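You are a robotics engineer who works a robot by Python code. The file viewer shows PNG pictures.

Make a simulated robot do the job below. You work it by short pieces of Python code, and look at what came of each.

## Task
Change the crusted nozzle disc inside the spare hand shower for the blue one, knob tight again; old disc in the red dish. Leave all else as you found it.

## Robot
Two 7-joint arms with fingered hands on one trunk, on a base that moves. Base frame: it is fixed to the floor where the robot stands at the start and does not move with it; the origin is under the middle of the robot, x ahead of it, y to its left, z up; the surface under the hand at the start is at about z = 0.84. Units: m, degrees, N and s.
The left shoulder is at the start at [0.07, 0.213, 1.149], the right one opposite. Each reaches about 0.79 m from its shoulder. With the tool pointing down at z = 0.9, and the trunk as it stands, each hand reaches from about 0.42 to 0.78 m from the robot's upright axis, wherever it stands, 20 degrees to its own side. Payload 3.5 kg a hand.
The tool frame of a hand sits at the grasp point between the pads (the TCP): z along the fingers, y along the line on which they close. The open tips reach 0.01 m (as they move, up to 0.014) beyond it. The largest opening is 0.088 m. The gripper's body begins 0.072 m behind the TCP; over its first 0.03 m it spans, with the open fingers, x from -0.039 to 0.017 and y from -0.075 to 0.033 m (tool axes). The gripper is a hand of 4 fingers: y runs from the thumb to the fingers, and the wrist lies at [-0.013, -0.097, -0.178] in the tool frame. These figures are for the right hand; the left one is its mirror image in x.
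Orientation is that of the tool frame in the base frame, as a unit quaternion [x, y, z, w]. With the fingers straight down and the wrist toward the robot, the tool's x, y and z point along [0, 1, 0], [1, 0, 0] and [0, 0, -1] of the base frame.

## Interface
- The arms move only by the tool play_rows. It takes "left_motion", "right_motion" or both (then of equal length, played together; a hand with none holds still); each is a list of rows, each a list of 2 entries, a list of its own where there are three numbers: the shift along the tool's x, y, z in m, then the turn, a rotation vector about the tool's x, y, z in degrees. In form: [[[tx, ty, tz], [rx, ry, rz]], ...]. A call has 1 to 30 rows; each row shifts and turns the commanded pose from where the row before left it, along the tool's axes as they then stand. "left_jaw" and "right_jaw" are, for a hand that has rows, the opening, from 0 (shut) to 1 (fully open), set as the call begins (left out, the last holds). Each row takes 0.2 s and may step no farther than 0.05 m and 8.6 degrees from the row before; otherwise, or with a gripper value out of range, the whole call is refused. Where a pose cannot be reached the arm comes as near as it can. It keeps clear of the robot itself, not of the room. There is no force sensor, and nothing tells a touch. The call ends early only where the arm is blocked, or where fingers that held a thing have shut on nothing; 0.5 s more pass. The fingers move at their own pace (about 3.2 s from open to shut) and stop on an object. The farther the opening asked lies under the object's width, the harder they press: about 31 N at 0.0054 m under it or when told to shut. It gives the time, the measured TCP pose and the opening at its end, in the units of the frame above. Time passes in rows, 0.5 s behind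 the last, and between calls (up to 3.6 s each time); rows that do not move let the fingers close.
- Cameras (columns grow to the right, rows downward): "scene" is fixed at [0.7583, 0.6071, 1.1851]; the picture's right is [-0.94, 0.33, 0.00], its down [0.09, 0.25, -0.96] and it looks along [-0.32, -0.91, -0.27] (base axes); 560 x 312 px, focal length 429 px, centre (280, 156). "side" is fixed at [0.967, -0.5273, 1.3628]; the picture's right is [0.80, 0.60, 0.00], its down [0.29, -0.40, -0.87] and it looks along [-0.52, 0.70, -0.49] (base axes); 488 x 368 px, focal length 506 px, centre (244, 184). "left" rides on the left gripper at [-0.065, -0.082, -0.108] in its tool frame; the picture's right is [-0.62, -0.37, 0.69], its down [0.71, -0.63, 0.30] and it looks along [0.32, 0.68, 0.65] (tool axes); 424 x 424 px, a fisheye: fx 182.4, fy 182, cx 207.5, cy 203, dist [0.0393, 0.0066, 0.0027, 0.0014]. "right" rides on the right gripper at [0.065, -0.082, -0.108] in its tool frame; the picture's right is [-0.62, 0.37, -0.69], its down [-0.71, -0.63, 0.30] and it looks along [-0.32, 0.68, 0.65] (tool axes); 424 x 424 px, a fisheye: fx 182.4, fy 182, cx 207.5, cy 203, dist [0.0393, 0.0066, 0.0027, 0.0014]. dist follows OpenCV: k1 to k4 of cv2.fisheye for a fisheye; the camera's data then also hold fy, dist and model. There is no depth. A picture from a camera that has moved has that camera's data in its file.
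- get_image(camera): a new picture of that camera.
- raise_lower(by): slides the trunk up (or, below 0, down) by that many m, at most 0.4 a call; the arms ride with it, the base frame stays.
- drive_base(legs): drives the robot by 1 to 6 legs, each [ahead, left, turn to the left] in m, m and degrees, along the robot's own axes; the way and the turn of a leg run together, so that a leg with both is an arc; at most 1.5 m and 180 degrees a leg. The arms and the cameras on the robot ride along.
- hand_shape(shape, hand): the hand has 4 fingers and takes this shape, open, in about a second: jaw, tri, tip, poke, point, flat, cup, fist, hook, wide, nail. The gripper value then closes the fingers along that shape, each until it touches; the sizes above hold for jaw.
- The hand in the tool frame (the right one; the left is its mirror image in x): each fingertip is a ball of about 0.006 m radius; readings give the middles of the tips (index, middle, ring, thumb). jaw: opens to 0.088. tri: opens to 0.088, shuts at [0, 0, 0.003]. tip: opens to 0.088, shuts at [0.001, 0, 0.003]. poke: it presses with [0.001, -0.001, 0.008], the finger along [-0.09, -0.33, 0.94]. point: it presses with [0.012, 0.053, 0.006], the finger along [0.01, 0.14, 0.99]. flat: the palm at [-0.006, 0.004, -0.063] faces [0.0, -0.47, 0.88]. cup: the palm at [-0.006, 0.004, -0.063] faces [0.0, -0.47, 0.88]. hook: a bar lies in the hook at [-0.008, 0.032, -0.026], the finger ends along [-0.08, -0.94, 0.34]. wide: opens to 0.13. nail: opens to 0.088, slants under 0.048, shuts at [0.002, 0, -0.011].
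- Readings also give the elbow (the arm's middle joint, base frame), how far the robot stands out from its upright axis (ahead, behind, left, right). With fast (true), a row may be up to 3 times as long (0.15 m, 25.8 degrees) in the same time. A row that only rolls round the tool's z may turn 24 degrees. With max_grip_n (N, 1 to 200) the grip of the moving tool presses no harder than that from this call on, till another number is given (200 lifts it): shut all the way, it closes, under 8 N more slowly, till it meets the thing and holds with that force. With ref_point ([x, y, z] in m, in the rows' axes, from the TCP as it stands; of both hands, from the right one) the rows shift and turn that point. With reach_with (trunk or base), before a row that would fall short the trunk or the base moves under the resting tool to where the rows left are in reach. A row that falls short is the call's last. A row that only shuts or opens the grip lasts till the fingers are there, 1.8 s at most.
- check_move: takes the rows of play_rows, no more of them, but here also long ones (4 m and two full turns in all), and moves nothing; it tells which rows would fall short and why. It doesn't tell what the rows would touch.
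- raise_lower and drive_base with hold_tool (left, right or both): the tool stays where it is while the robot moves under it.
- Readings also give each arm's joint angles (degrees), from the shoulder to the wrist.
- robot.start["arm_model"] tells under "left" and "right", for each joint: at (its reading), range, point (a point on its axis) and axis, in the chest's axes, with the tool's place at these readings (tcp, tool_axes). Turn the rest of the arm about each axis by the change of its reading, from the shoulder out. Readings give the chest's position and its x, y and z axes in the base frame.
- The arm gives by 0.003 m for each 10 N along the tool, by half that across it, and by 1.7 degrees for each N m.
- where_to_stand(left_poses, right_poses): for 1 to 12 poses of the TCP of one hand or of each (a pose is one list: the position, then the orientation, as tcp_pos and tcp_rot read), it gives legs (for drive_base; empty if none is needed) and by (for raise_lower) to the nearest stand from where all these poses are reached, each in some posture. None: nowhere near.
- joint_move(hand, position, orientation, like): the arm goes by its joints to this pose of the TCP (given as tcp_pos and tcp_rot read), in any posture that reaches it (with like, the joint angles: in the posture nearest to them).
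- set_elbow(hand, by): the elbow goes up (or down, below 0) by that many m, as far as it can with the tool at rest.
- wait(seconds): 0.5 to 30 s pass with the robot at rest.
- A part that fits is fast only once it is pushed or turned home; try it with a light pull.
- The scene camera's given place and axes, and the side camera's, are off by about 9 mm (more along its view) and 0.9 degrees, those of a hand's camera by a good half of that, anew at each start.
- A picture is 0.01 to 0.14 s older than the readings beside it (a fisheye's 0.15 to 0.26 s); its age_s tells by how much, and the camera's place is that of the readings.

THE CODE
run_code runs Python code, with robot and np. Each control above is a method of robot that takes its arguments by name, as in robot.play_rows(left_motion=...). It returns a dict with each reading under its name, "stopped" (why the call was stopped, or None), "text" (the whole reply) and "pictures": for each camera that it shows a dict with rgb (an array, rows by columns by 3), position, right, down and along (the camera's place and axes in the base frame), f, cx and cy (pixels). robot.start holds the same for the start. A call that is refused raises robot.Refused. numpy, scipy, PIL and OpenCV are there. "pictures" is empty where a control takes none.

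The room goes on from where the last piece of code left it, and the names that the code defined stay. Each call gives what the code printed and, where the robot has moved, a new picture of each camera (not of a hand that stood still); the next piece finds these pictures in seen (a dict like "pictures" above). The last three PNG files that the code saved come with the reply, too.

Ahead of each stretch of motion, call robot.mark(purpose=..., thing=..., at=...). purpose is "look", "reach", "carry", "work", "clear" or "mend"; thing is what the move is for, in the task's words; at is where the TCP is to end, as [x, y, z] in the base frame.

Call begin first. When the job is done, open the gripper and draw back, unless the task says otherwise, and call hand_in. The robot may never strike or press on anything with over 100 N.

Request:
begin()

```text
The code runs in /workdir/runs/start0.
t: 0.0
left_tcp_pos: [0.4291, 0.1546, 1.0901]
left_tcp_rot: [0.707, 0.707, 0.0, -0.001]
left_finger_gap: 0.0878
left_shape: jaw
left_fingertips: [[-0.0052, 0.0492, 0.0017], [0.0087, 0.0499, 0.0031], [0.0234, 0.0498, 0.0004], [-0.0001, -0.0504, 0.0012]]
left_joint angles: [169.5, 24.3, 36.0, 132.3, 41.9, -9.4, 3.2]
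left_elbow: [0.1409, 0.318, 1.4181]
right_tcp_pos: [0.5088, -0.2387, 1.0676]
right_tcp_rot: [0.707, 0.708, -0.001, 0.0]
right_finger_gap: 0.0876
right_shape: jaw
right_fingertips: [[0.005, 0.0485, 0.0018], [-0.0087, 0.05, 0.0035], [-0.0227, 0.0494, -0.0008], [0.0004, -0.051, 0.0007]]
right_joint angles: [164.7, 2.2, -7.1, 117.5, -4.3, -10.2, -5.3]
right_elbow: [0.1777, -0.2271, 1.4261]
trunk travel left (down, up): [-0.712, 0.128]
robot x, y, heading: [0.0001, 0.0037, 0.1]
stands out: [0.572, 0.265, 0.391, 0.292]
chest position: [0.002, 0.0002, 1.1491]
chest axes: [[1.0, 0.0, -0.0023], [0.0, 1.0, 0.0], [0.0023, 0.0, 1.0]]
at 0 s; pictures: scene, right, left, side
```

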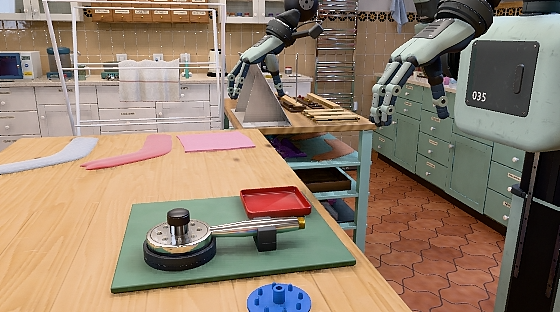

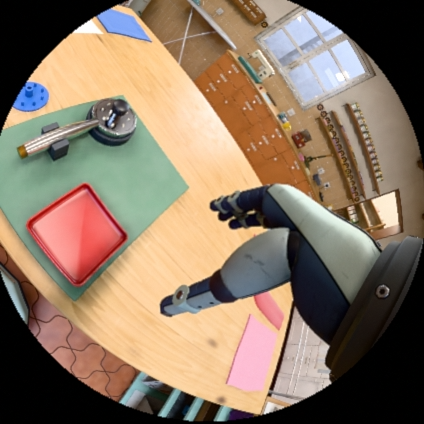

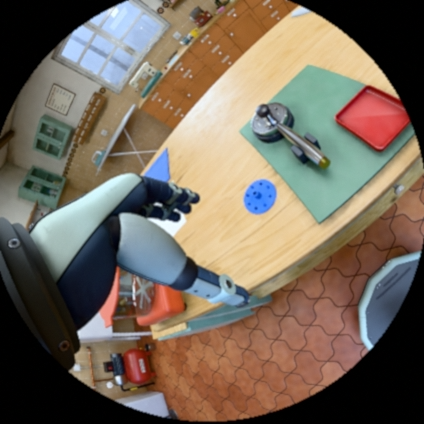

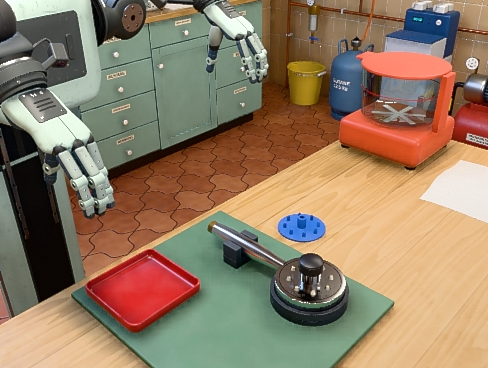

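```python
import numpy as np, cv2
from PIL import Image
print(robot.start.keys())
P=robot.start['pictures']
for k,v in P.items():
    print(k,{a:b for a,b in v.items() if a!='rgb'})
def crop(p,x0,y0,x1,y1,s,name):
    im=Image.fromarray(np.asarray(p['rgb']).astype(np.uint8)).crop((x0,y0,x1,y1))
    im=im.resize((im.width*s,im.height*s),Image.BICUBIC); im.save(name)
crop(P['scene'],125,175,335,312,6,'a.png')
crop(P['side'],195,200,365,335,7,'b.png')
crop(P['left'],230,85,350,225,7,'c.png')
print(robot.start['arm_model'])
print(robot.start['text'])
```

```text
dict_keys(['stopped', 'text', 't', 'left_tcp_pos', 'left_tcp_rot', 'left_finger_gap', 'left_shape', 'left_fingertips', 'left_joint angles', 'left_elbow', 'right_tcp_pos', 'right_tcp_rot', 'right_finger_gap', 'right_shape', 'right_fingertips', 'right_joint angles', 'right_elbow', 'trunk travel left (down, up)', 'robot x, y, heading', 'stands out', 'chest position', 'chest axes', 'pictures', 'arm_model'])
scene {'position': array([0.7583, 0.6071, 1.1851]), 'right': array([-0.9434,  0.3317,  0.    ]), 'down': array([ 0.088 ,  0.2504, -0.9641]), 'along': array([-0.3198, -0.9095, -0.2654]), 'f': 428.6, 'cx': 280.0, 'cy': 156.0, 'age_s': 0.106}
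right {'position': array([ 0.4257, -0.1746,  1.175 ]), 'right': array([ 0.368 , -0.6203,  0.6928]), 'down': array([-0.6306, -0.7139, -0.3043]), 'along': array([ 0.6833, -0.3249, -0.6538]), 'f': 182.4, 'cx': 207.5, 'cy': 203.0, 'fy': 182.0, 'dist': array([0.0393, 0.0066, 0.0027, 0.0014]), 'model': 'fisheye', 'age_s': 0.198}
left {'position': array([0.3475, 0.0903, 1.1964]), 'right': array([-0.369 , -0.62  , -0.6925]), 'down': array([-0.6293,  0.715 , -0.3048]), 'along': array([ 0.684 ,  0.3232, -0.654 ]), 'f': 182.4, 'cx': 207.5, 'cy': 203.0, 'fy': 182.0, 'dist': array([0.0393, 0.0066, 0.0027, 0.0014]), 'model': 'fisheye', 'age_s': 0.217}
side {'position': array([ 0.967 , -0.5273,  1.3628]), 'right': array([0.8029, 0.5961, 0.    ]), 'down': array([ 0.2943, -0.3964, -0.8696]), 'along': array([-0.5183,  0.6982, -0.4937]), 'f': 505.5, 'cx': 244.0, 'cy': 184.0, 'age_s': 0.086}
{'left': {'at': [169.51, 24.35, 36.03, 132.31, 41.92, -9.37, 3.25], 'range': [[-66.0, 170.0], [-23.0, 147.0], [-147.0, 147.0], [2.0, 144.0], [-84.0, 84.0], [-115.0, 115.0], [-172.0, 172.0]], 'point': [[0.0673, 0.1454, 0.0003], [0.0673, 0.2128, 0.0003], [0.0818, 0.2493, 0.0797], [0.1399, 0.319, 0.2675], [0.2728, 0.1681, 0.17], [0.3253, 0.1674, 0.1203], [0.3586, 0.1674, 0.0765]], 'axis': [[0.0, -1.0, 0.0], [-0.9837, 0.0, 0.1798], [-0.1638, -0.4122, -0.8962], [0.5187, 0.7368, -0.4337], [0.686, -0.0559, 0.7254], [-0.0451, -0.9984, -0.0344], [-0.6049, -0.0001, 0.7963]], 'slides': [False, False, False, False, False, False, False], 'tcp': [0.4229, 0.1548, -0.0571], 'tool_axes': [[-0.0001, 1.0, 0.0001], [1.0, 0.0001, 0.0038], [0.0038, 0.0001, -1.0]]}, 'right': {'at': [164.71, 2.18, -7.09, 117.53, -4.35, -10.17, -5.28], 'range': [[-66.0, 170.0], [-23.0, 147.0], [-147.0, 147.0], [2.0, 144.0], [-84.0, 84.0], [-115.0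, 115.0], [-172.0, 172.0]], 'point': [[0.0673, -0.1454, 0.0003], [0.0673, -0.2129, 0.0003], [0.0904, -0.2163, 0.0857], [0.1721, -0.2277, 0.2773], [0.3528, -0.2507, 0.1479], [0.4059, -0.2519, 0.0989], [0.4392, -0.2519, 0.0551]], 'axis': [[0.0, -1.0, 0.0], [0.9652, 0.0, -0.2614], [0.2612, -0.038, 0.9645], [0.1289, 0.9916, 0.0042], [-0.6738, 0.0907, -0.7334], [-0.0734, -0.9957, -0.0557], [0.6048, 0.0, -0.7964]], 'slides': [False, False, False, False, False, False, False], 'tcp': [0.5035, -0.2393, -0.0786], 'tool_axes': [[0.0001, 1.0, 0.0], [1.0, -0.0001, 0.0037], [0.0037, 0.0, -1.0]]}}
t: 0.0
left_tcp_pos: [0.4291, 0.1546, 1.0901]
left_tcp_rot: [0.707, 0.707, 0.0, -0.001]
left_finger_gap: 0.0878
left_shape: jaw
left_fingertips: [[-0.0052, 0.0492, 0.0017], [0.0087, 0.0499, 0.0031], [0.0234, 0.0498, 0.0004], [-0.0001, -0.0504, 0.0012]]
left_joint angles: [169.5, 24.3, 36.0, 132.3, 41.9, -9.4, 3.2]
left_elbow: [0.1409, 0.318, 1.4181]
right_tcp_pos: [0.5088, -0.2387, 1.0676]
right_tcp_rot: [0.707, 0.708, -0.001, 0.0]
right_finger_gap: 0.0876
right_shape: jaw
right_fingertips: [[0.005, 0.0485, 0.0018], [-0.0087, 0.05, 0.0035], [-0.0227, 0.0494, -0.0008], [0.0004, -0.051, 0.0007]]
right_joint angles: [164.7, 2.2, -7.1, 117.5, -4.3, -10.2, -5.3]
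right_elbow: [0.1777, -0.2271, 1.4261]
trunk travel left (down, up): [-0.712, 0.128]
robot x, y, heading: [0.0001, 0.0037, 0.1]
stands out: [0.572, 0.265, 0.391, 0.292]
chest position: [0.002, 0.0002, 1.1491]
chest axes: [[1.0, 0.0, -0.0023], [0.0, 1.0, 0.0], [0.0023, 0.0, 1.0]]
at 0 s; pictures: a.png, b.png, c.png
```

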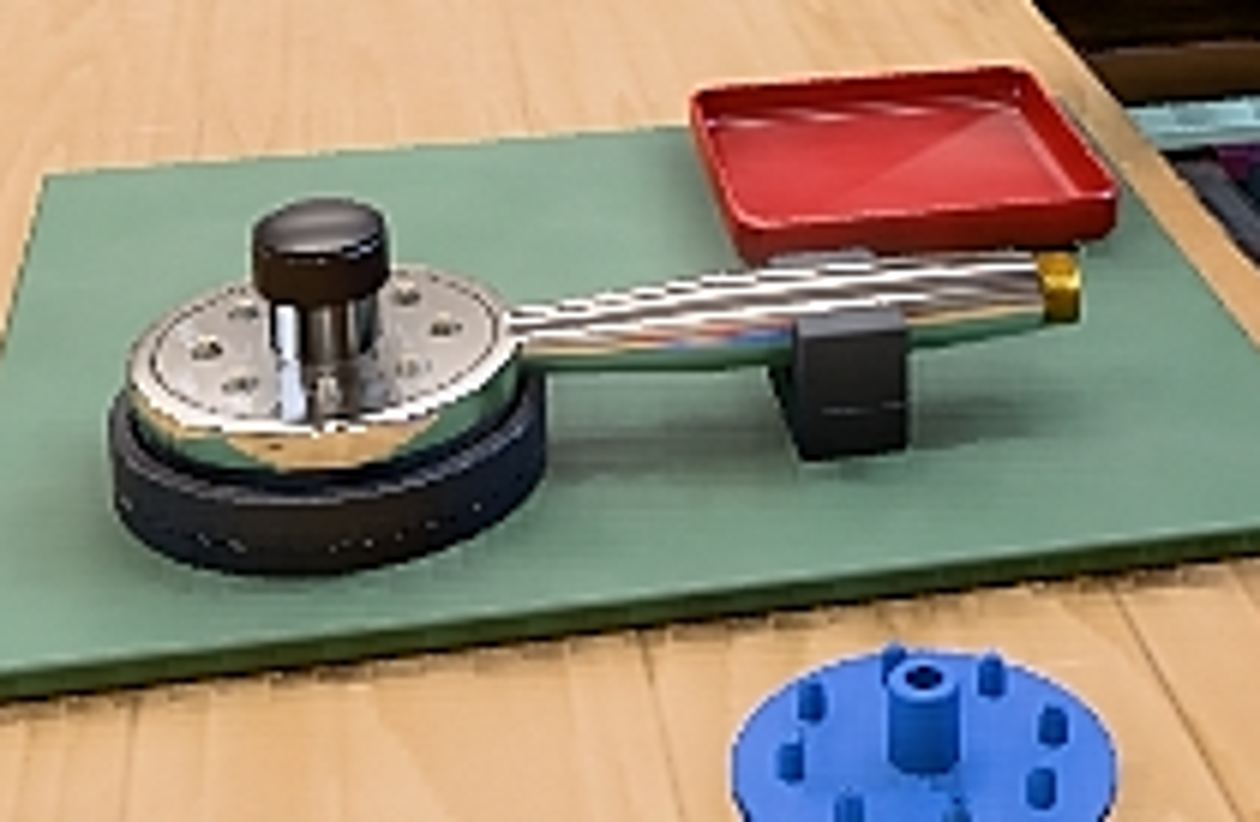

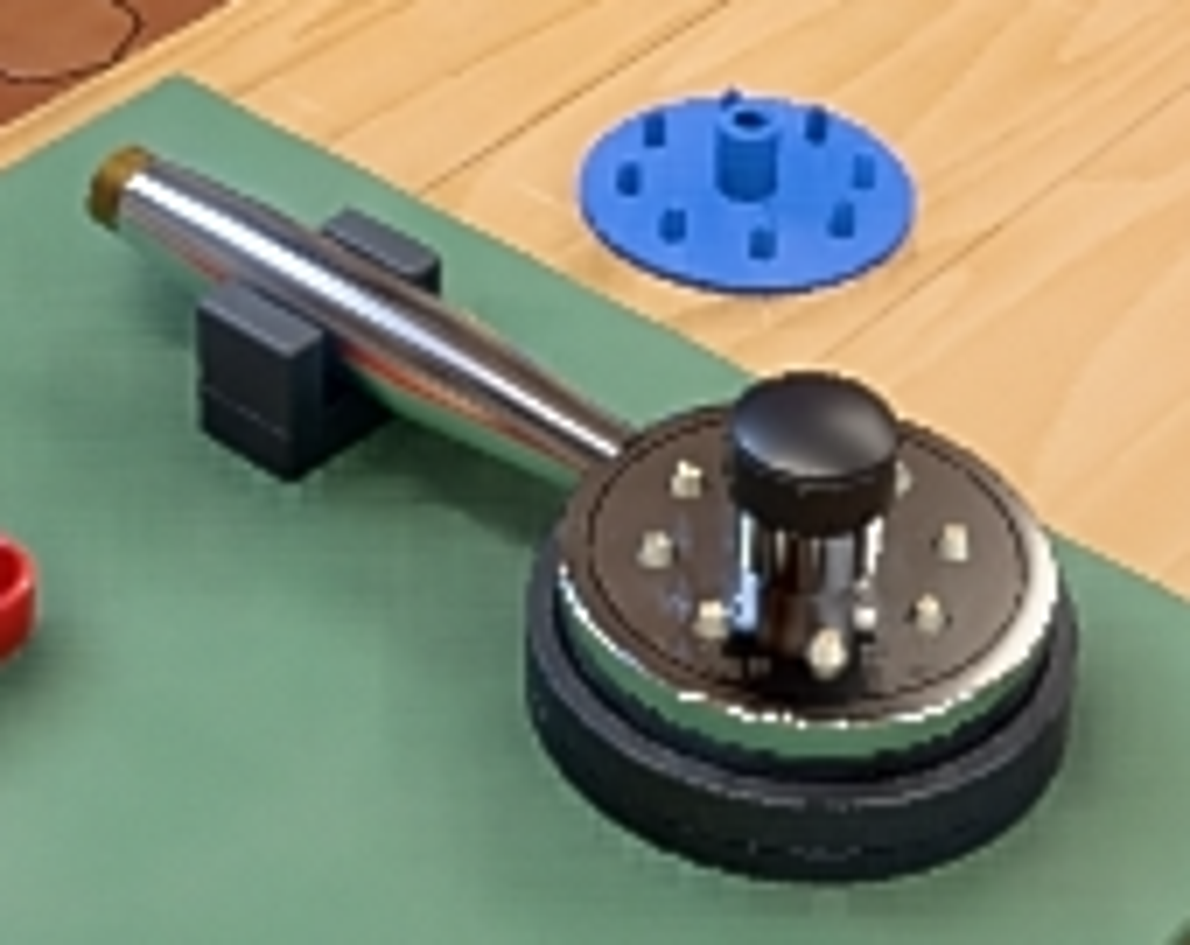

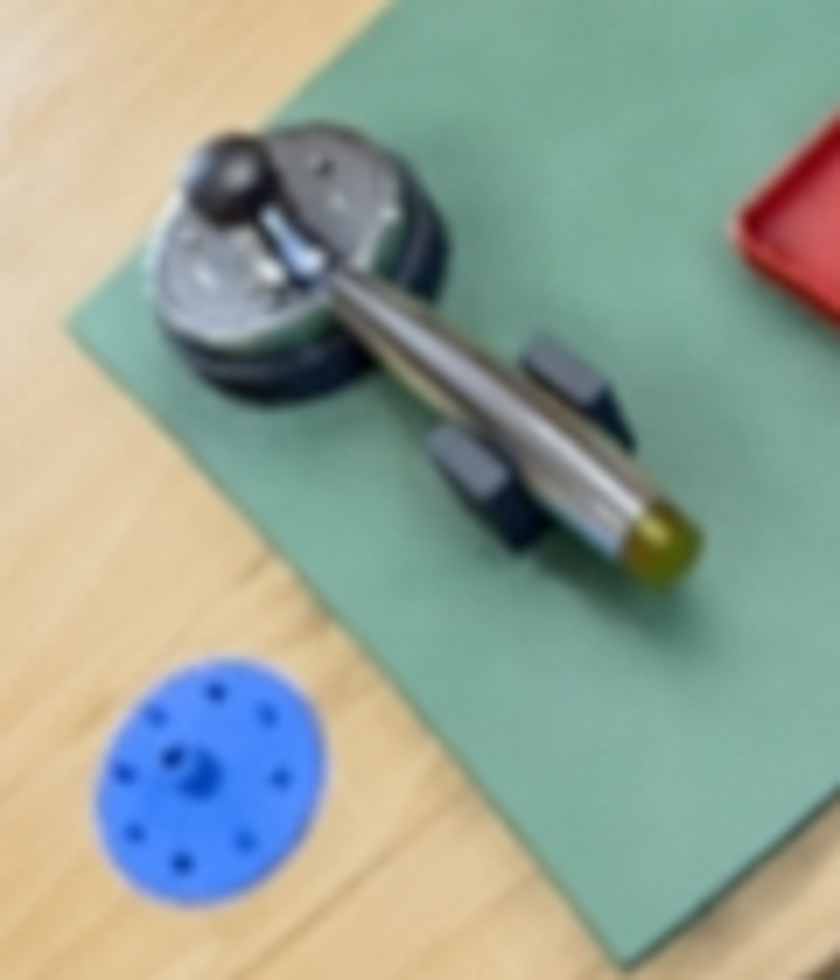

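```python
def grab(cam,n=6):
    acc=None
    for i in range(n):
        r=robot.get_image(camera=cam)
        p=r['pictures'][cam]
        a=np.asarray(p['rgb']).astype(np.float32)
        acc=a if acc is None else acc+a
    q=dict(p); q['rgb']=acc/n
    return q
A0={c:grab(c) for c in ['scene','side','left','right']}
r=robot.get_image(camera='scene'); print(r['text'])
def zoom(p,x0,y0,x1,y1,s,name,grid=10,pts=None,gain=1.0,gamma=1.0):
    a=np.clip(np.asarray(p['rgb']).astype(np.float32)*gain,0,255)
    a=255*(a/255)**gamma
    M=np.array([[s,0,(-x0+0.5)*s-0.5],[0,s,(-y0+0.5)*s-0.5]],np.float32)
    o=cv2.warpAffine(a,M,(int((x1-x0)*s),int((y1-y0)*s)),flags=cv2.INTER_CUBIC)
    o=np.ascontiguousarray(np.clip(o,0,255).astype(np.uint8))
    # coordinates: pixel corner convention u = x0 + X/s
    if grid:
        for u in range(int(np.ceil(x0/grid))*grid,int(x1),grid):
            X=int((u-x0)*s); cv2.line(o,(X,0),(X,8),(255,255,0),1); cv2.putText(o,str(u),(X+2,20),0,0.4,(255,255,0),1)
        for v in range(int(np.ceil(y0/grid))*grid,int(y1),grid):
            Y=int((v-y0)*s); cv2.line(o,(0,Y),(8,Y),(255,255,0),1); cv2.putText(o,str(v),(10,Y+4),0,0.4,(255,255,0),1)
    if pts is not None:
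        for u,v in pts:
            cv2.circle(o,(int(round((u-x0)*s)),int(round((v-y0)*s))),1,(255,0,255),-1)
    if name: Image.fromarray(o).save(name)
    return o
zoom(A0['scene'],135,200,235,280,12,'a.png',gamma=0.8)
zoom(A0['side'],262,245,358,330,12,'b.png',gamma=0.8)
zoom(A0['right'],5,70,145,170,8,'c.png')
```

```text
taken
at 0 s; pictures: a.png, b.png, c.png
```

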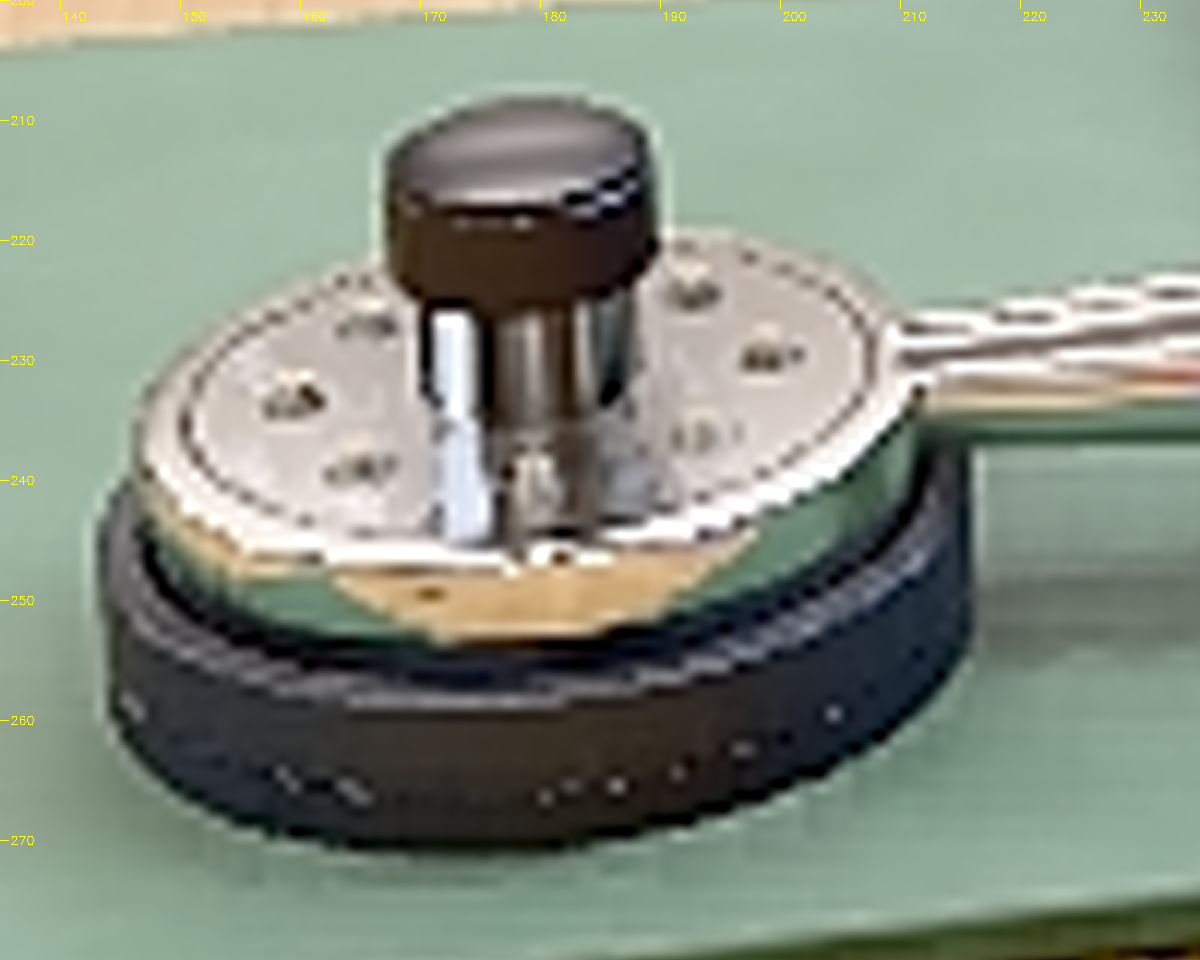

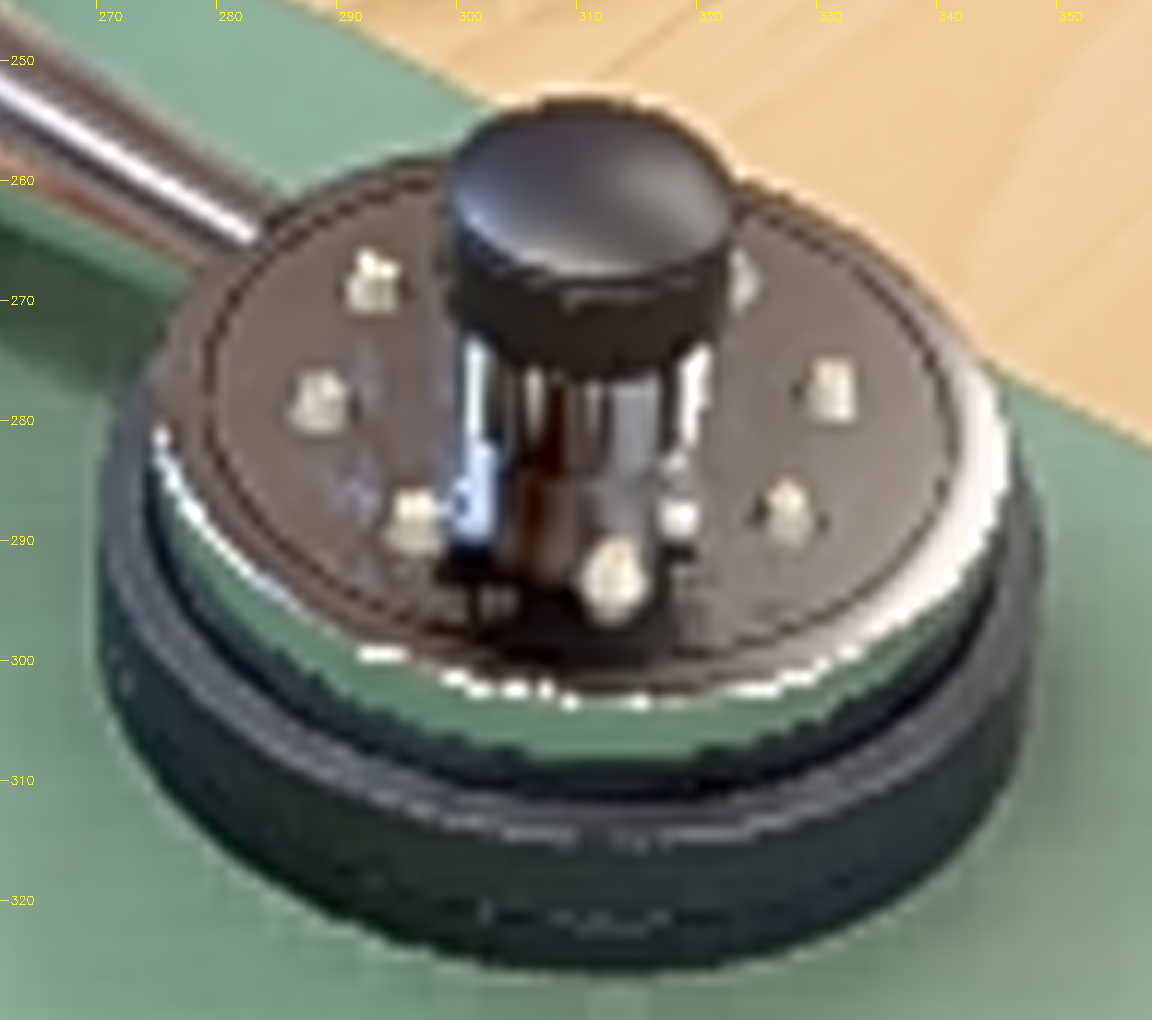

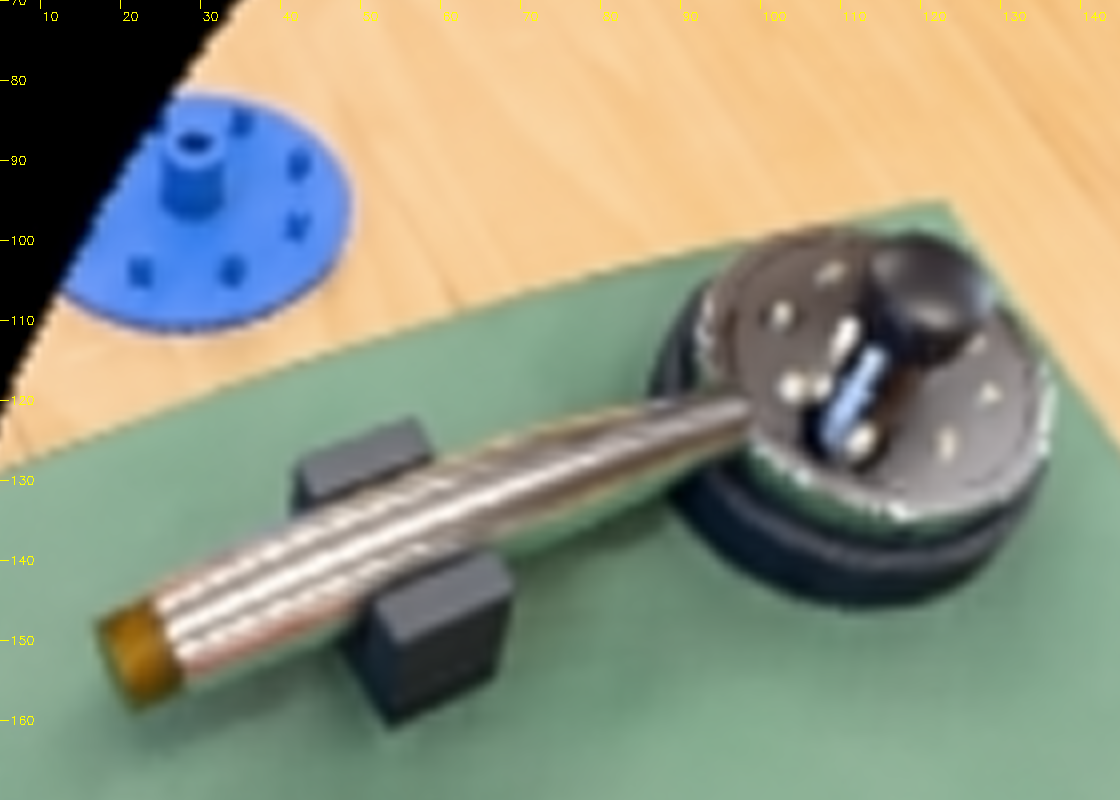

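```python
zoom(A0['scene'],100,170,370,312,5,'a.png')
zoom(A0['side'],60,195,405,368,4,'b.png')
zoom(A0['left'],230,55,424,235,6,'c.png')
```

```text
at 0 s; pictures: a.png, b.png, c.png
```

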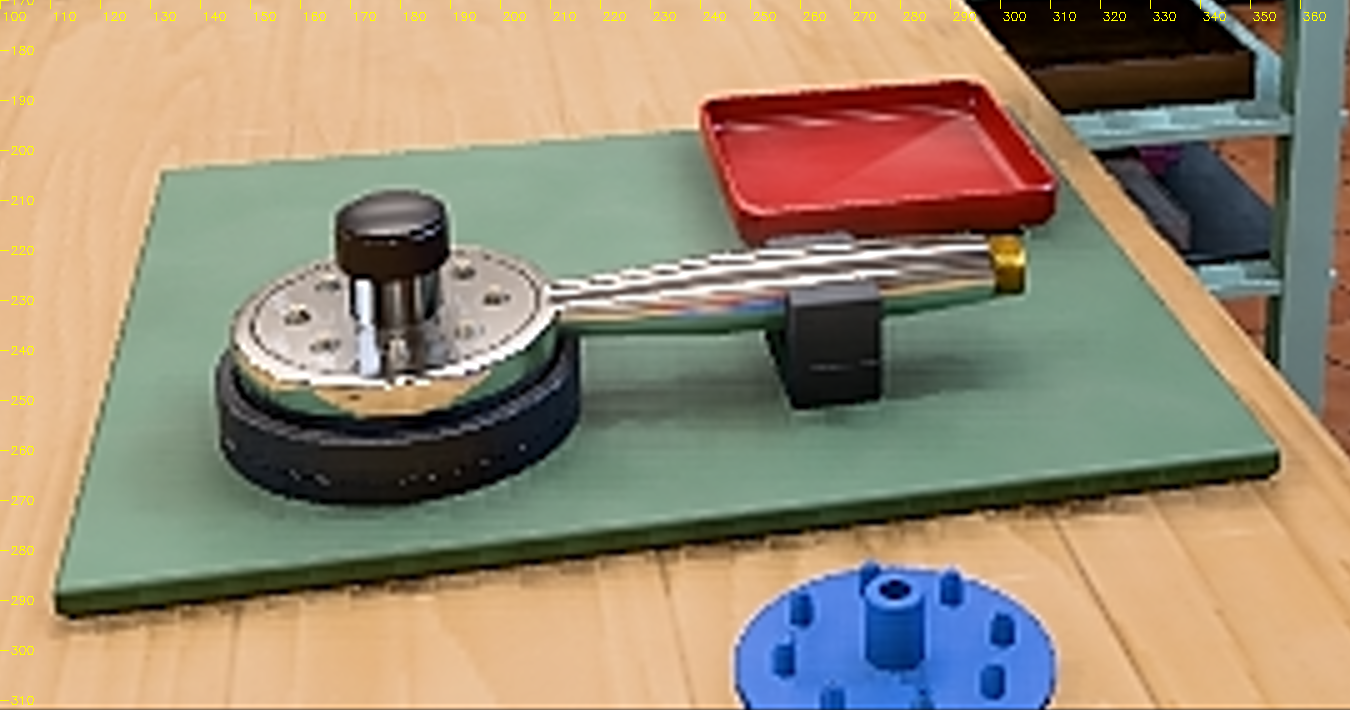

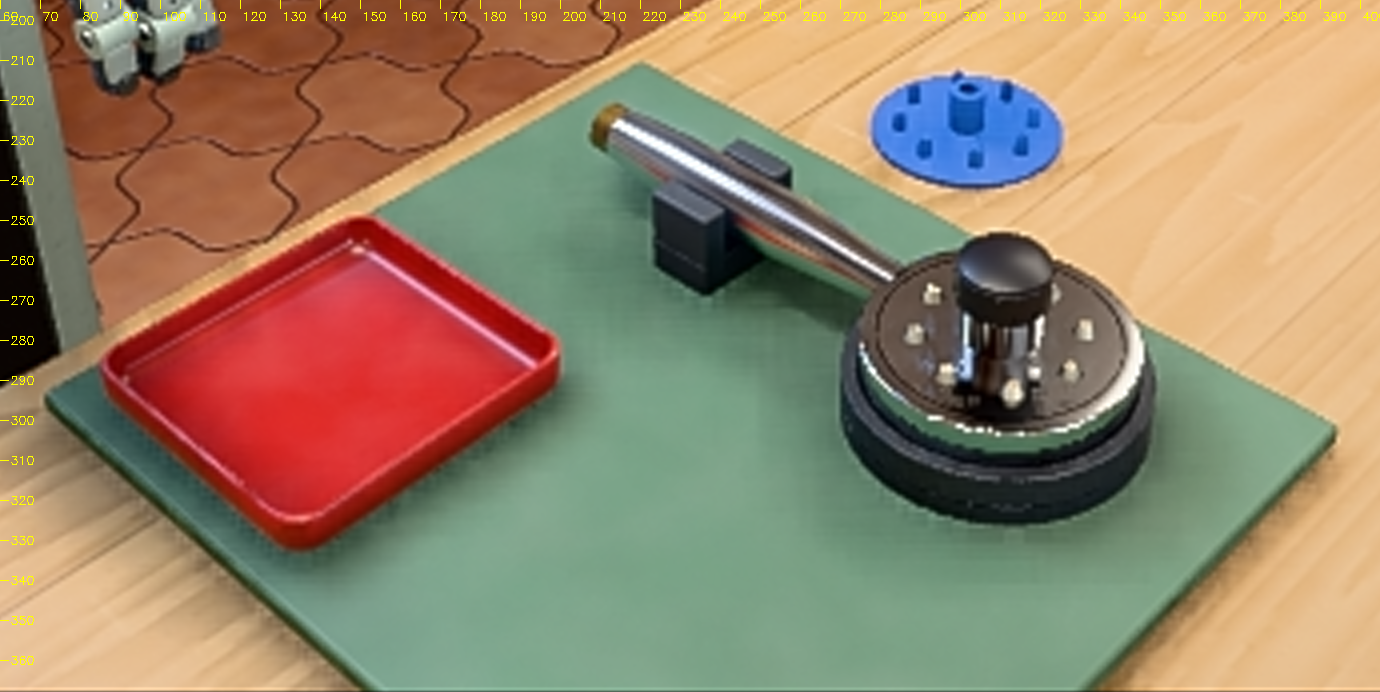

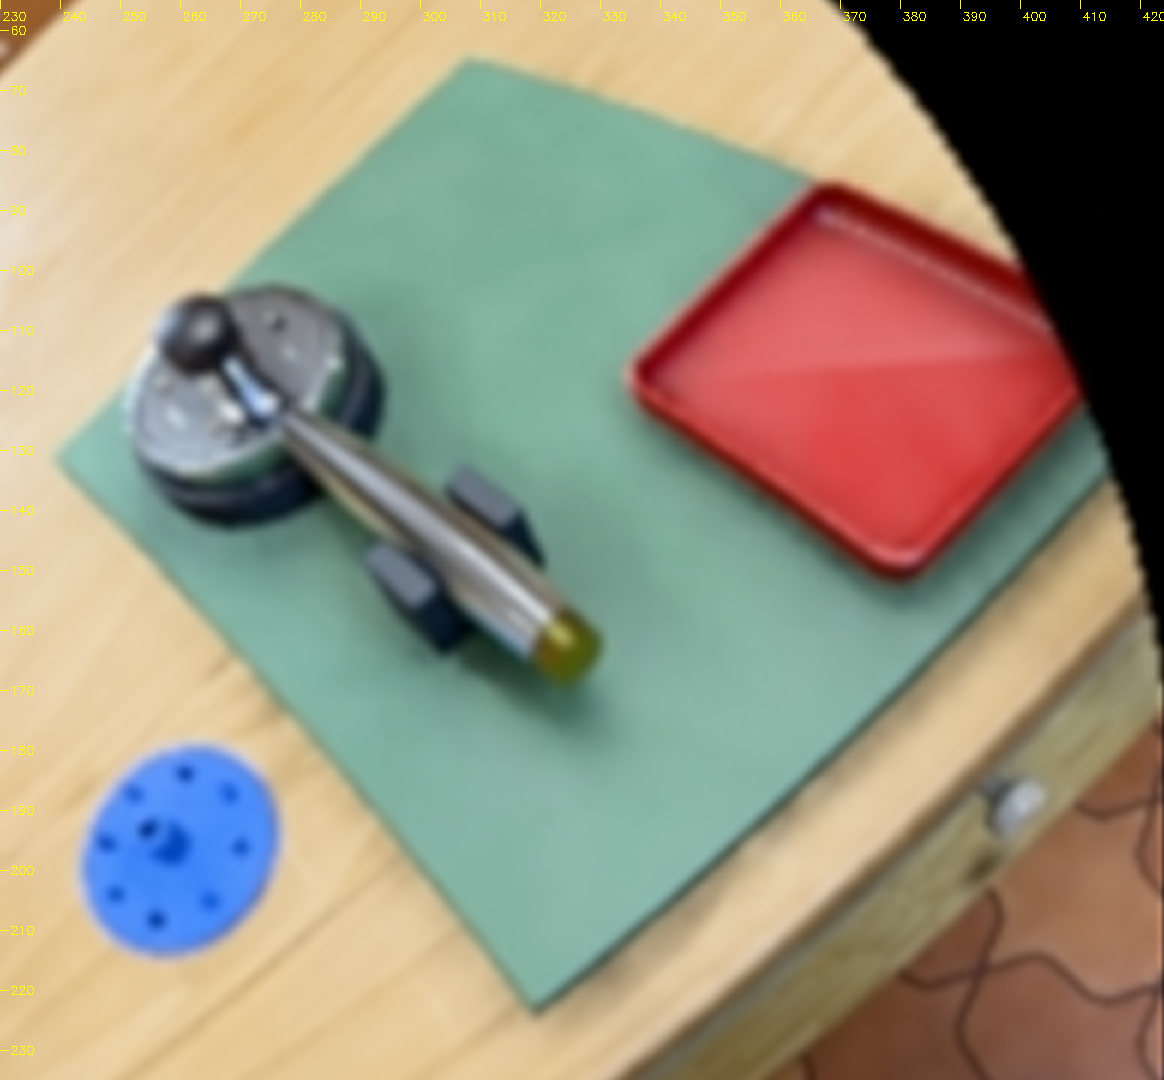

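```python
o1=zoom(A0['scene'],243,272,315,312,14,None)
o2=zoom(A0['side'],266,207,338,247,14,None)
Image.fromarray(np.vstack([o1,o2])).save('a.png')
o1=zoom(A0['left'],238,174,284,220,14,None)
o2=zoom(A0['right'],8,72,54,118,14,None)
Image.fromarray(np.hstack([o1,o2])).save('b.png')
zoom(A0['right'],0,80,240,330,5,'c.png')
```

```text
at 0 s; pictures: a.png, b.png, c.png
```

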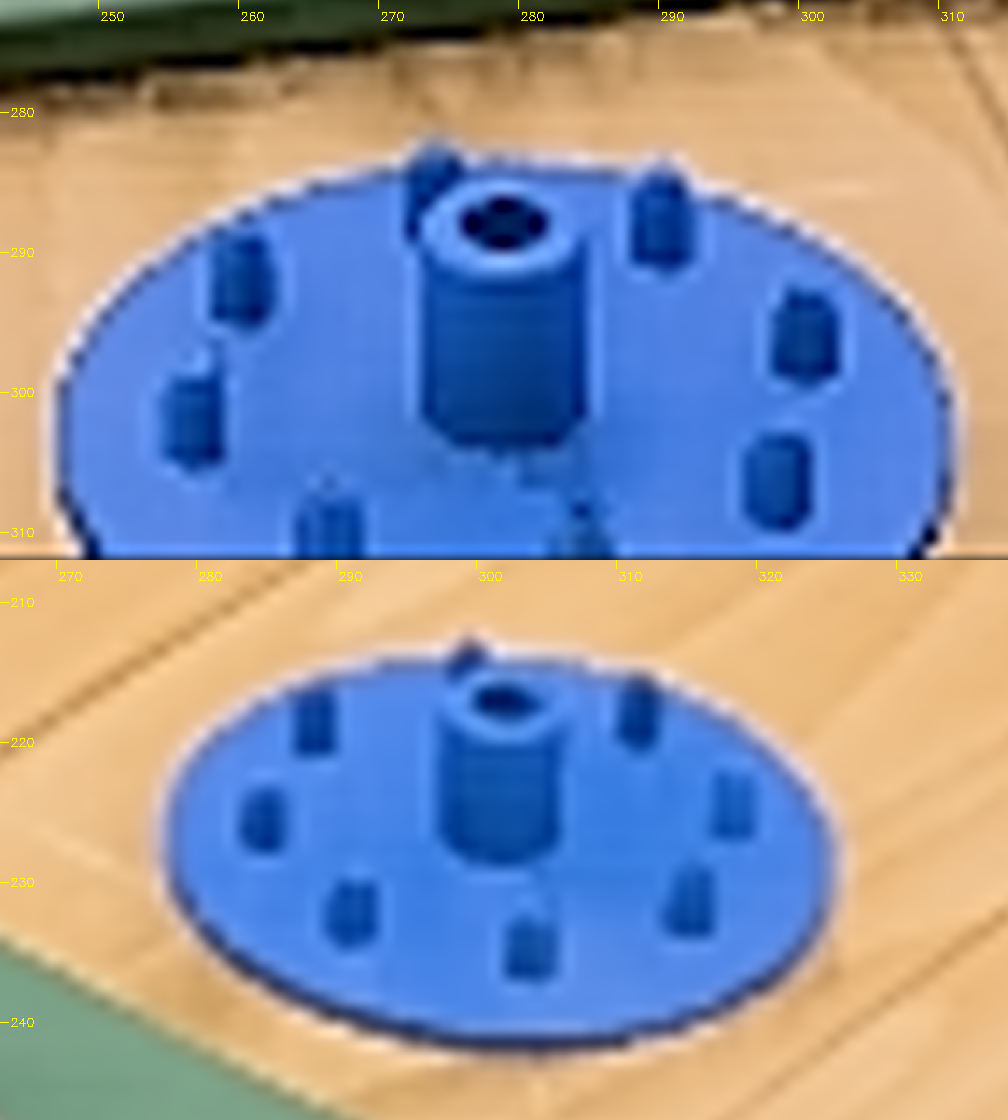

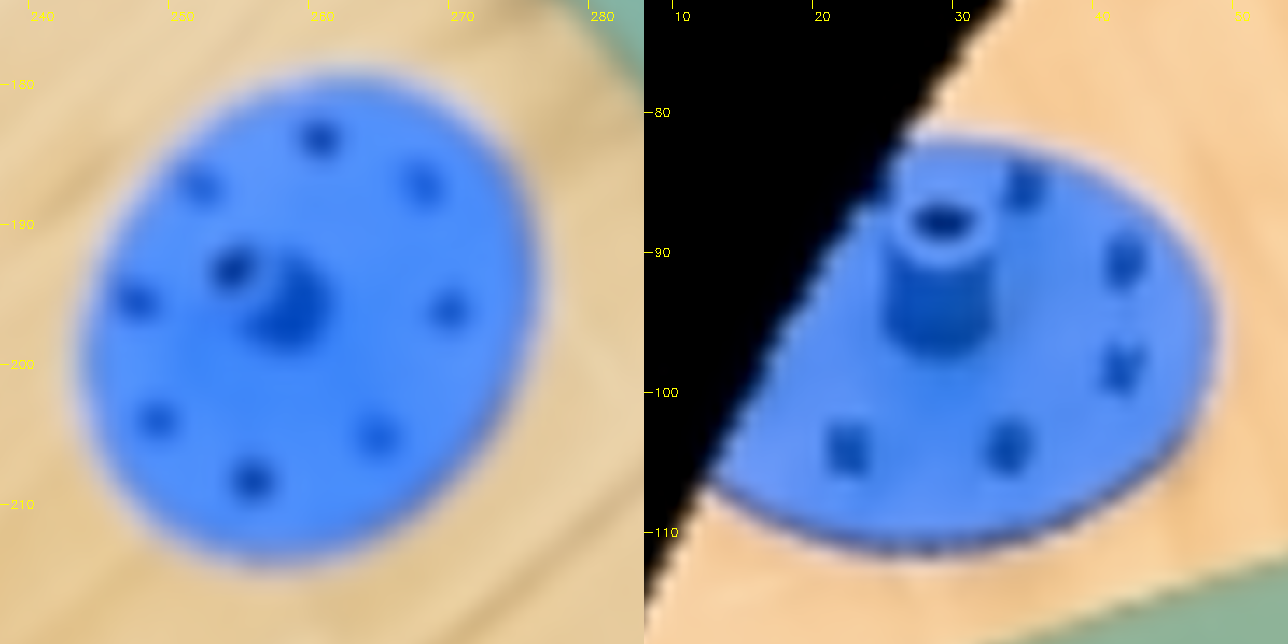

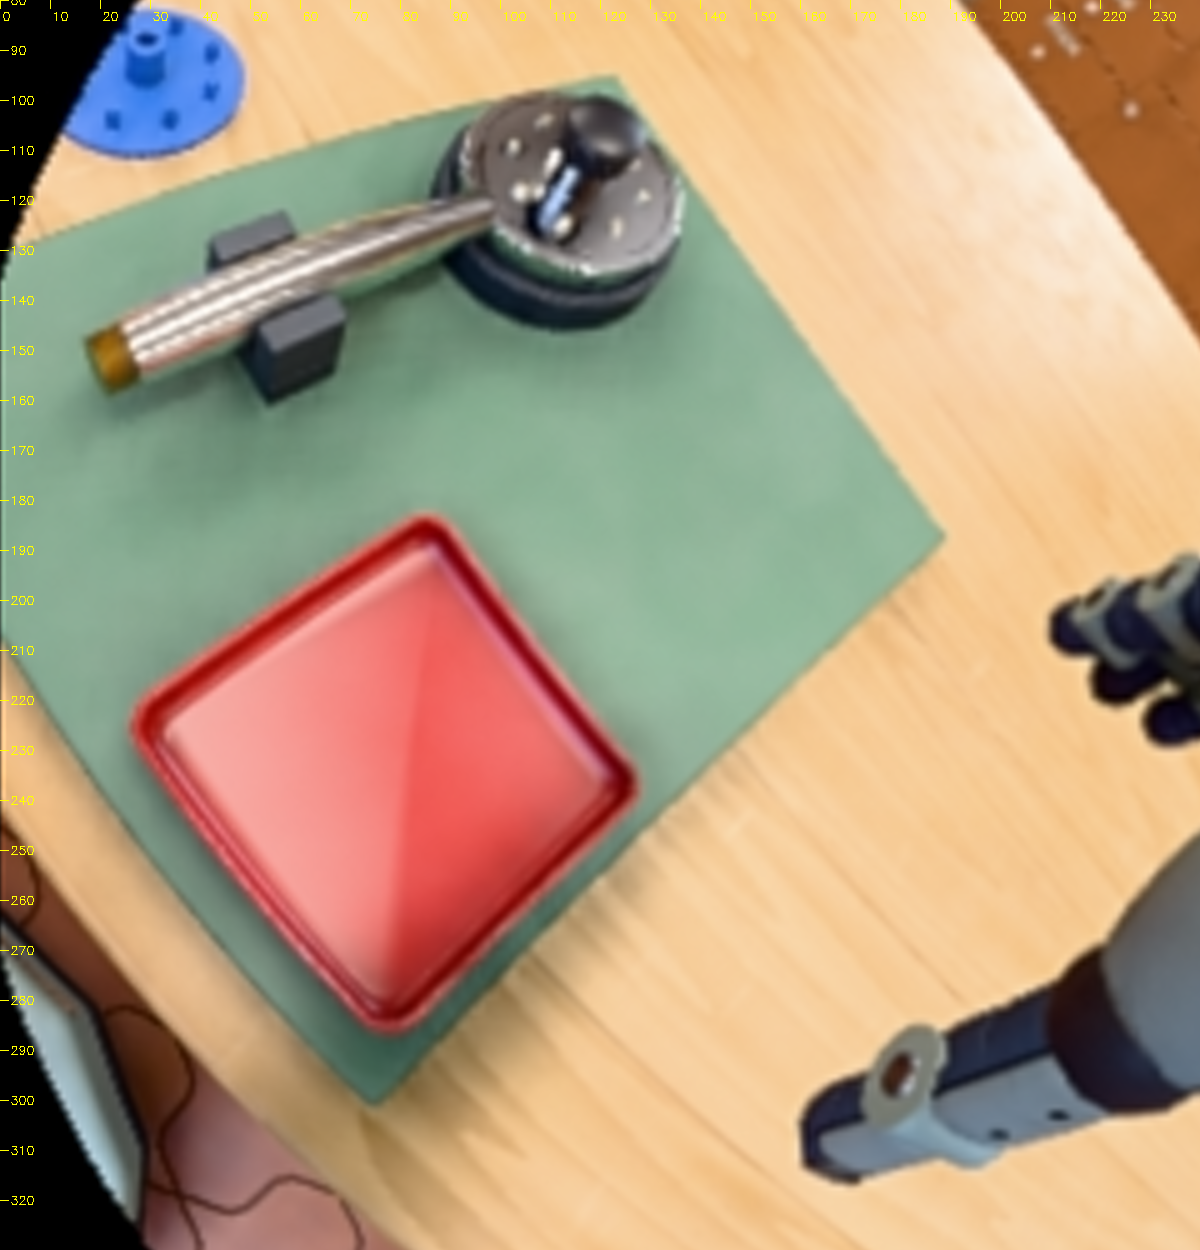

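```python
from scipy.spatial.transform import Rotation as Rot
from scipy.optimize import least_squares
np.set_printoptions(precision=4,suppress=True,linewidth=150)
CAL={c:np.zeros(6) for c in ['scene','side','left','right']}
for c in A0: A0[c]['cam']=c
def campose(p,cal=None):
    cal=CAL if cal is None else cal
    R=np.array([p['right'],p['down'],p['along']]).T
    U,_,Vt=np.linalg.svd(R); R=U@Vt
    d=cal[p['cam']]
    return np.array(p['position'])+R@d[:3], R@Rot.from_rotvec(d[3:6]).as_matrix()
def proj(p,X,cal=None):
    t,R=campose(p,cal); Y=(np.atleast_2d(X)-t)@R
    if p.get('model')=='fisheye':
        r=np.hypot(Y[:,0],Y[:,1])+1e-12; th=np.arctan2(r,Y[:,2]); k=p['dist']
        td=th*(1+k[0]*th**2+k[1]*th**4+k[2]*th**6+k[3]*th**8)
        return np.c_[p['cx']+0.5+p['f']*td*Y[:,0]/r,p['cy']+0.5+p['fy']*td*Y[:,1]/r]
    return np.c_[p['cx']+p['f']*Y[:,0]/Y[:,2],p['cy']+p['f']*Y[:,1]/Y[:,2]]
def ray(p,uv,cal=None):
    t,R=campose(p,cal); uv=np.atleast_2d(np.array(uv,float))
    if p.get('model')=='fisheye':
        x=(uv[:,0]-p['cx']-0.5)/p['f']; y=(uv[:,1]-p['cy']-0.5)/p['fy']; td=np.hypot(x,y)+1e-12; th=td.copy(); k=p['dist']
        for i in range(25): th=td/(1+k[0]*th**2+k[1]*th**4+k[2]*th**6+k[3]*th**8)
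        d=np.c_[np.sin(th)*x/td,np.sin(th)*y/td,np.cos(th)]
    else:
        d=np.c_[(uv[:,0]-p['cx'])/p['f'],(uv[:,1]-p['cy'])/p['f'],np.ones(len(uv))]; d/=np.linalg.norm(d,axis=1)[:,None]
    return t,d@R.T
def onz(p,uv,z,cal=None):
    t,d=ray(p,uv,cal); return t+d*((z-t[2])/d[:,2])[:,None]
def tri(obs):
    A=np.zeros((3,3));b=np.zeros(3)
    for p,uv in obs:
        t,d=ray(p,uv); d=d[0]; M=np.eye(3)-np.outer(d,d); A+=M; b+=M@t
    return np.linalg.solve(A,b)
S,D,L,Rr=A0['scene'],A0['side'],A0['left'],A0['right']
OBS={'M1':[(S,(111.0,288.6)),(D,(394.0,301.8)),(L,(239.2,131.3)),(Rr,(123.3,94.8))],
'M2':[(S,(355.8,260.3)),(D,(220.5,210.4)),(L,(319.3,223.2))],
'M3':[(S,(132.2,204.2)),(L,(308.0,64.3)),(Rr,(189.3,187.3))],
'M4':[(D,(71.2,293.7)),(Rr,(75.0,301.3))],
'hub':[(S,(279.0,287.9)),(D,(302.0,217.1)),(L,(254.6,193.2)),(Rr,(29.2,87.8))],
'knob':[(S,(178.1,212.8)),(D,(311.2,261.0)),(L,(263.3,109.7)),(Rr,(121.8,105.3))],
'blkR':[(D,(232.3,245.3)),(L,(310.8,137.7)),(Rr,(59.8,144.3))],
'blkL':[(S,(266.4,227.0)),(D,(249.2,235.0)),(L,(297.3,150.5)),(Rr,(50.0,128.0))],
}
for k,o in OBS.items():
    X=tri(o); print(k,X,[np.round(proj(p,X)[0]-uv,1) for p,uv in o])
def tips(st,h):
    R=Rot.from_quat(st[h+'_tcp_rot']).as_matrix(); return np.array(st[h+'_tcp_pos'])+np.array(st[h+'_fingertips'])@R.T
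st0=robot.start
T=np.vstack([tips(st0,'left'),tips(st0,'right')])
o1=zoom(S,360,80,460,135,10,None,pts=proj(S,T)); o2=zoom(S,205,60,305,115,10,None,pts=proj(S,T))
Image.fromarray(np.vstack([o1,o2])).save('a.png')
o1=zoom(D,30,165,130,225,10,None,pts=proj(D,T)); o2=zoom(D,190,35,290,95,10,None,pts=proj(D,T))
Image.fromarray(np.vstack([o1,o2])).save('b.png')
o1=zoom(L,150,175,270,320,5,None,pts=proj(L,T)); o2=zoom(Rr,145,180,265,325,5,None,pts=proj(Rr,T))
Image.fromarray(np.hstack([o1,o2])).save('c.png')
```

```text
M1 [0.807  0.043  0.8513] [array([-1.4,  2.6]), array([-4.3,  0.5]), array([1.3, 0.8]), array([ 2.3, -2.9])]
M2 [0.4528 0.0865 0.8537] [array([-0.7,  1.2]), array([-1.6, -0.7]), array([-1. , -0.2])]
M3 [ 0.7686 -0.2665  0.851 ] [array([1.9, 2.6]), array([2.4, 0.2]), array([ 3. , -3.6])]
M4 [ 0.4042 -0.2198  0.841 ] [array([-4.9,  0.3]), array([-1.3, -4.2])]
hub [0.5948 0.1385 0.8654] [array([0.1, 2.4]), array([-3.1, -0.1]), array([1.5, 1.3]), array([ 3.2, -3.6])]
knob [ 0.7032 -0.0254  0.9197] [array([-0.1,  3.1]), array([-4.6,  0.8]), array([0.4, 0.3]), array([ 2.5, -3.6])]
blkR [ 0.5651 -0.0261  0.8863] [array([-3.5,  0.7]), array([1.3, 2.6]), array([ 3.4, -4.5])]
blkL [0.5697 0.0101 0.8902] [array([1. , 3.3]), array([-4.4, -0.7]), array([1.4, 0.7]), array([ 4.2, -5.1])]
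at 0 s; pictures: a.png, b.png, c.png
```

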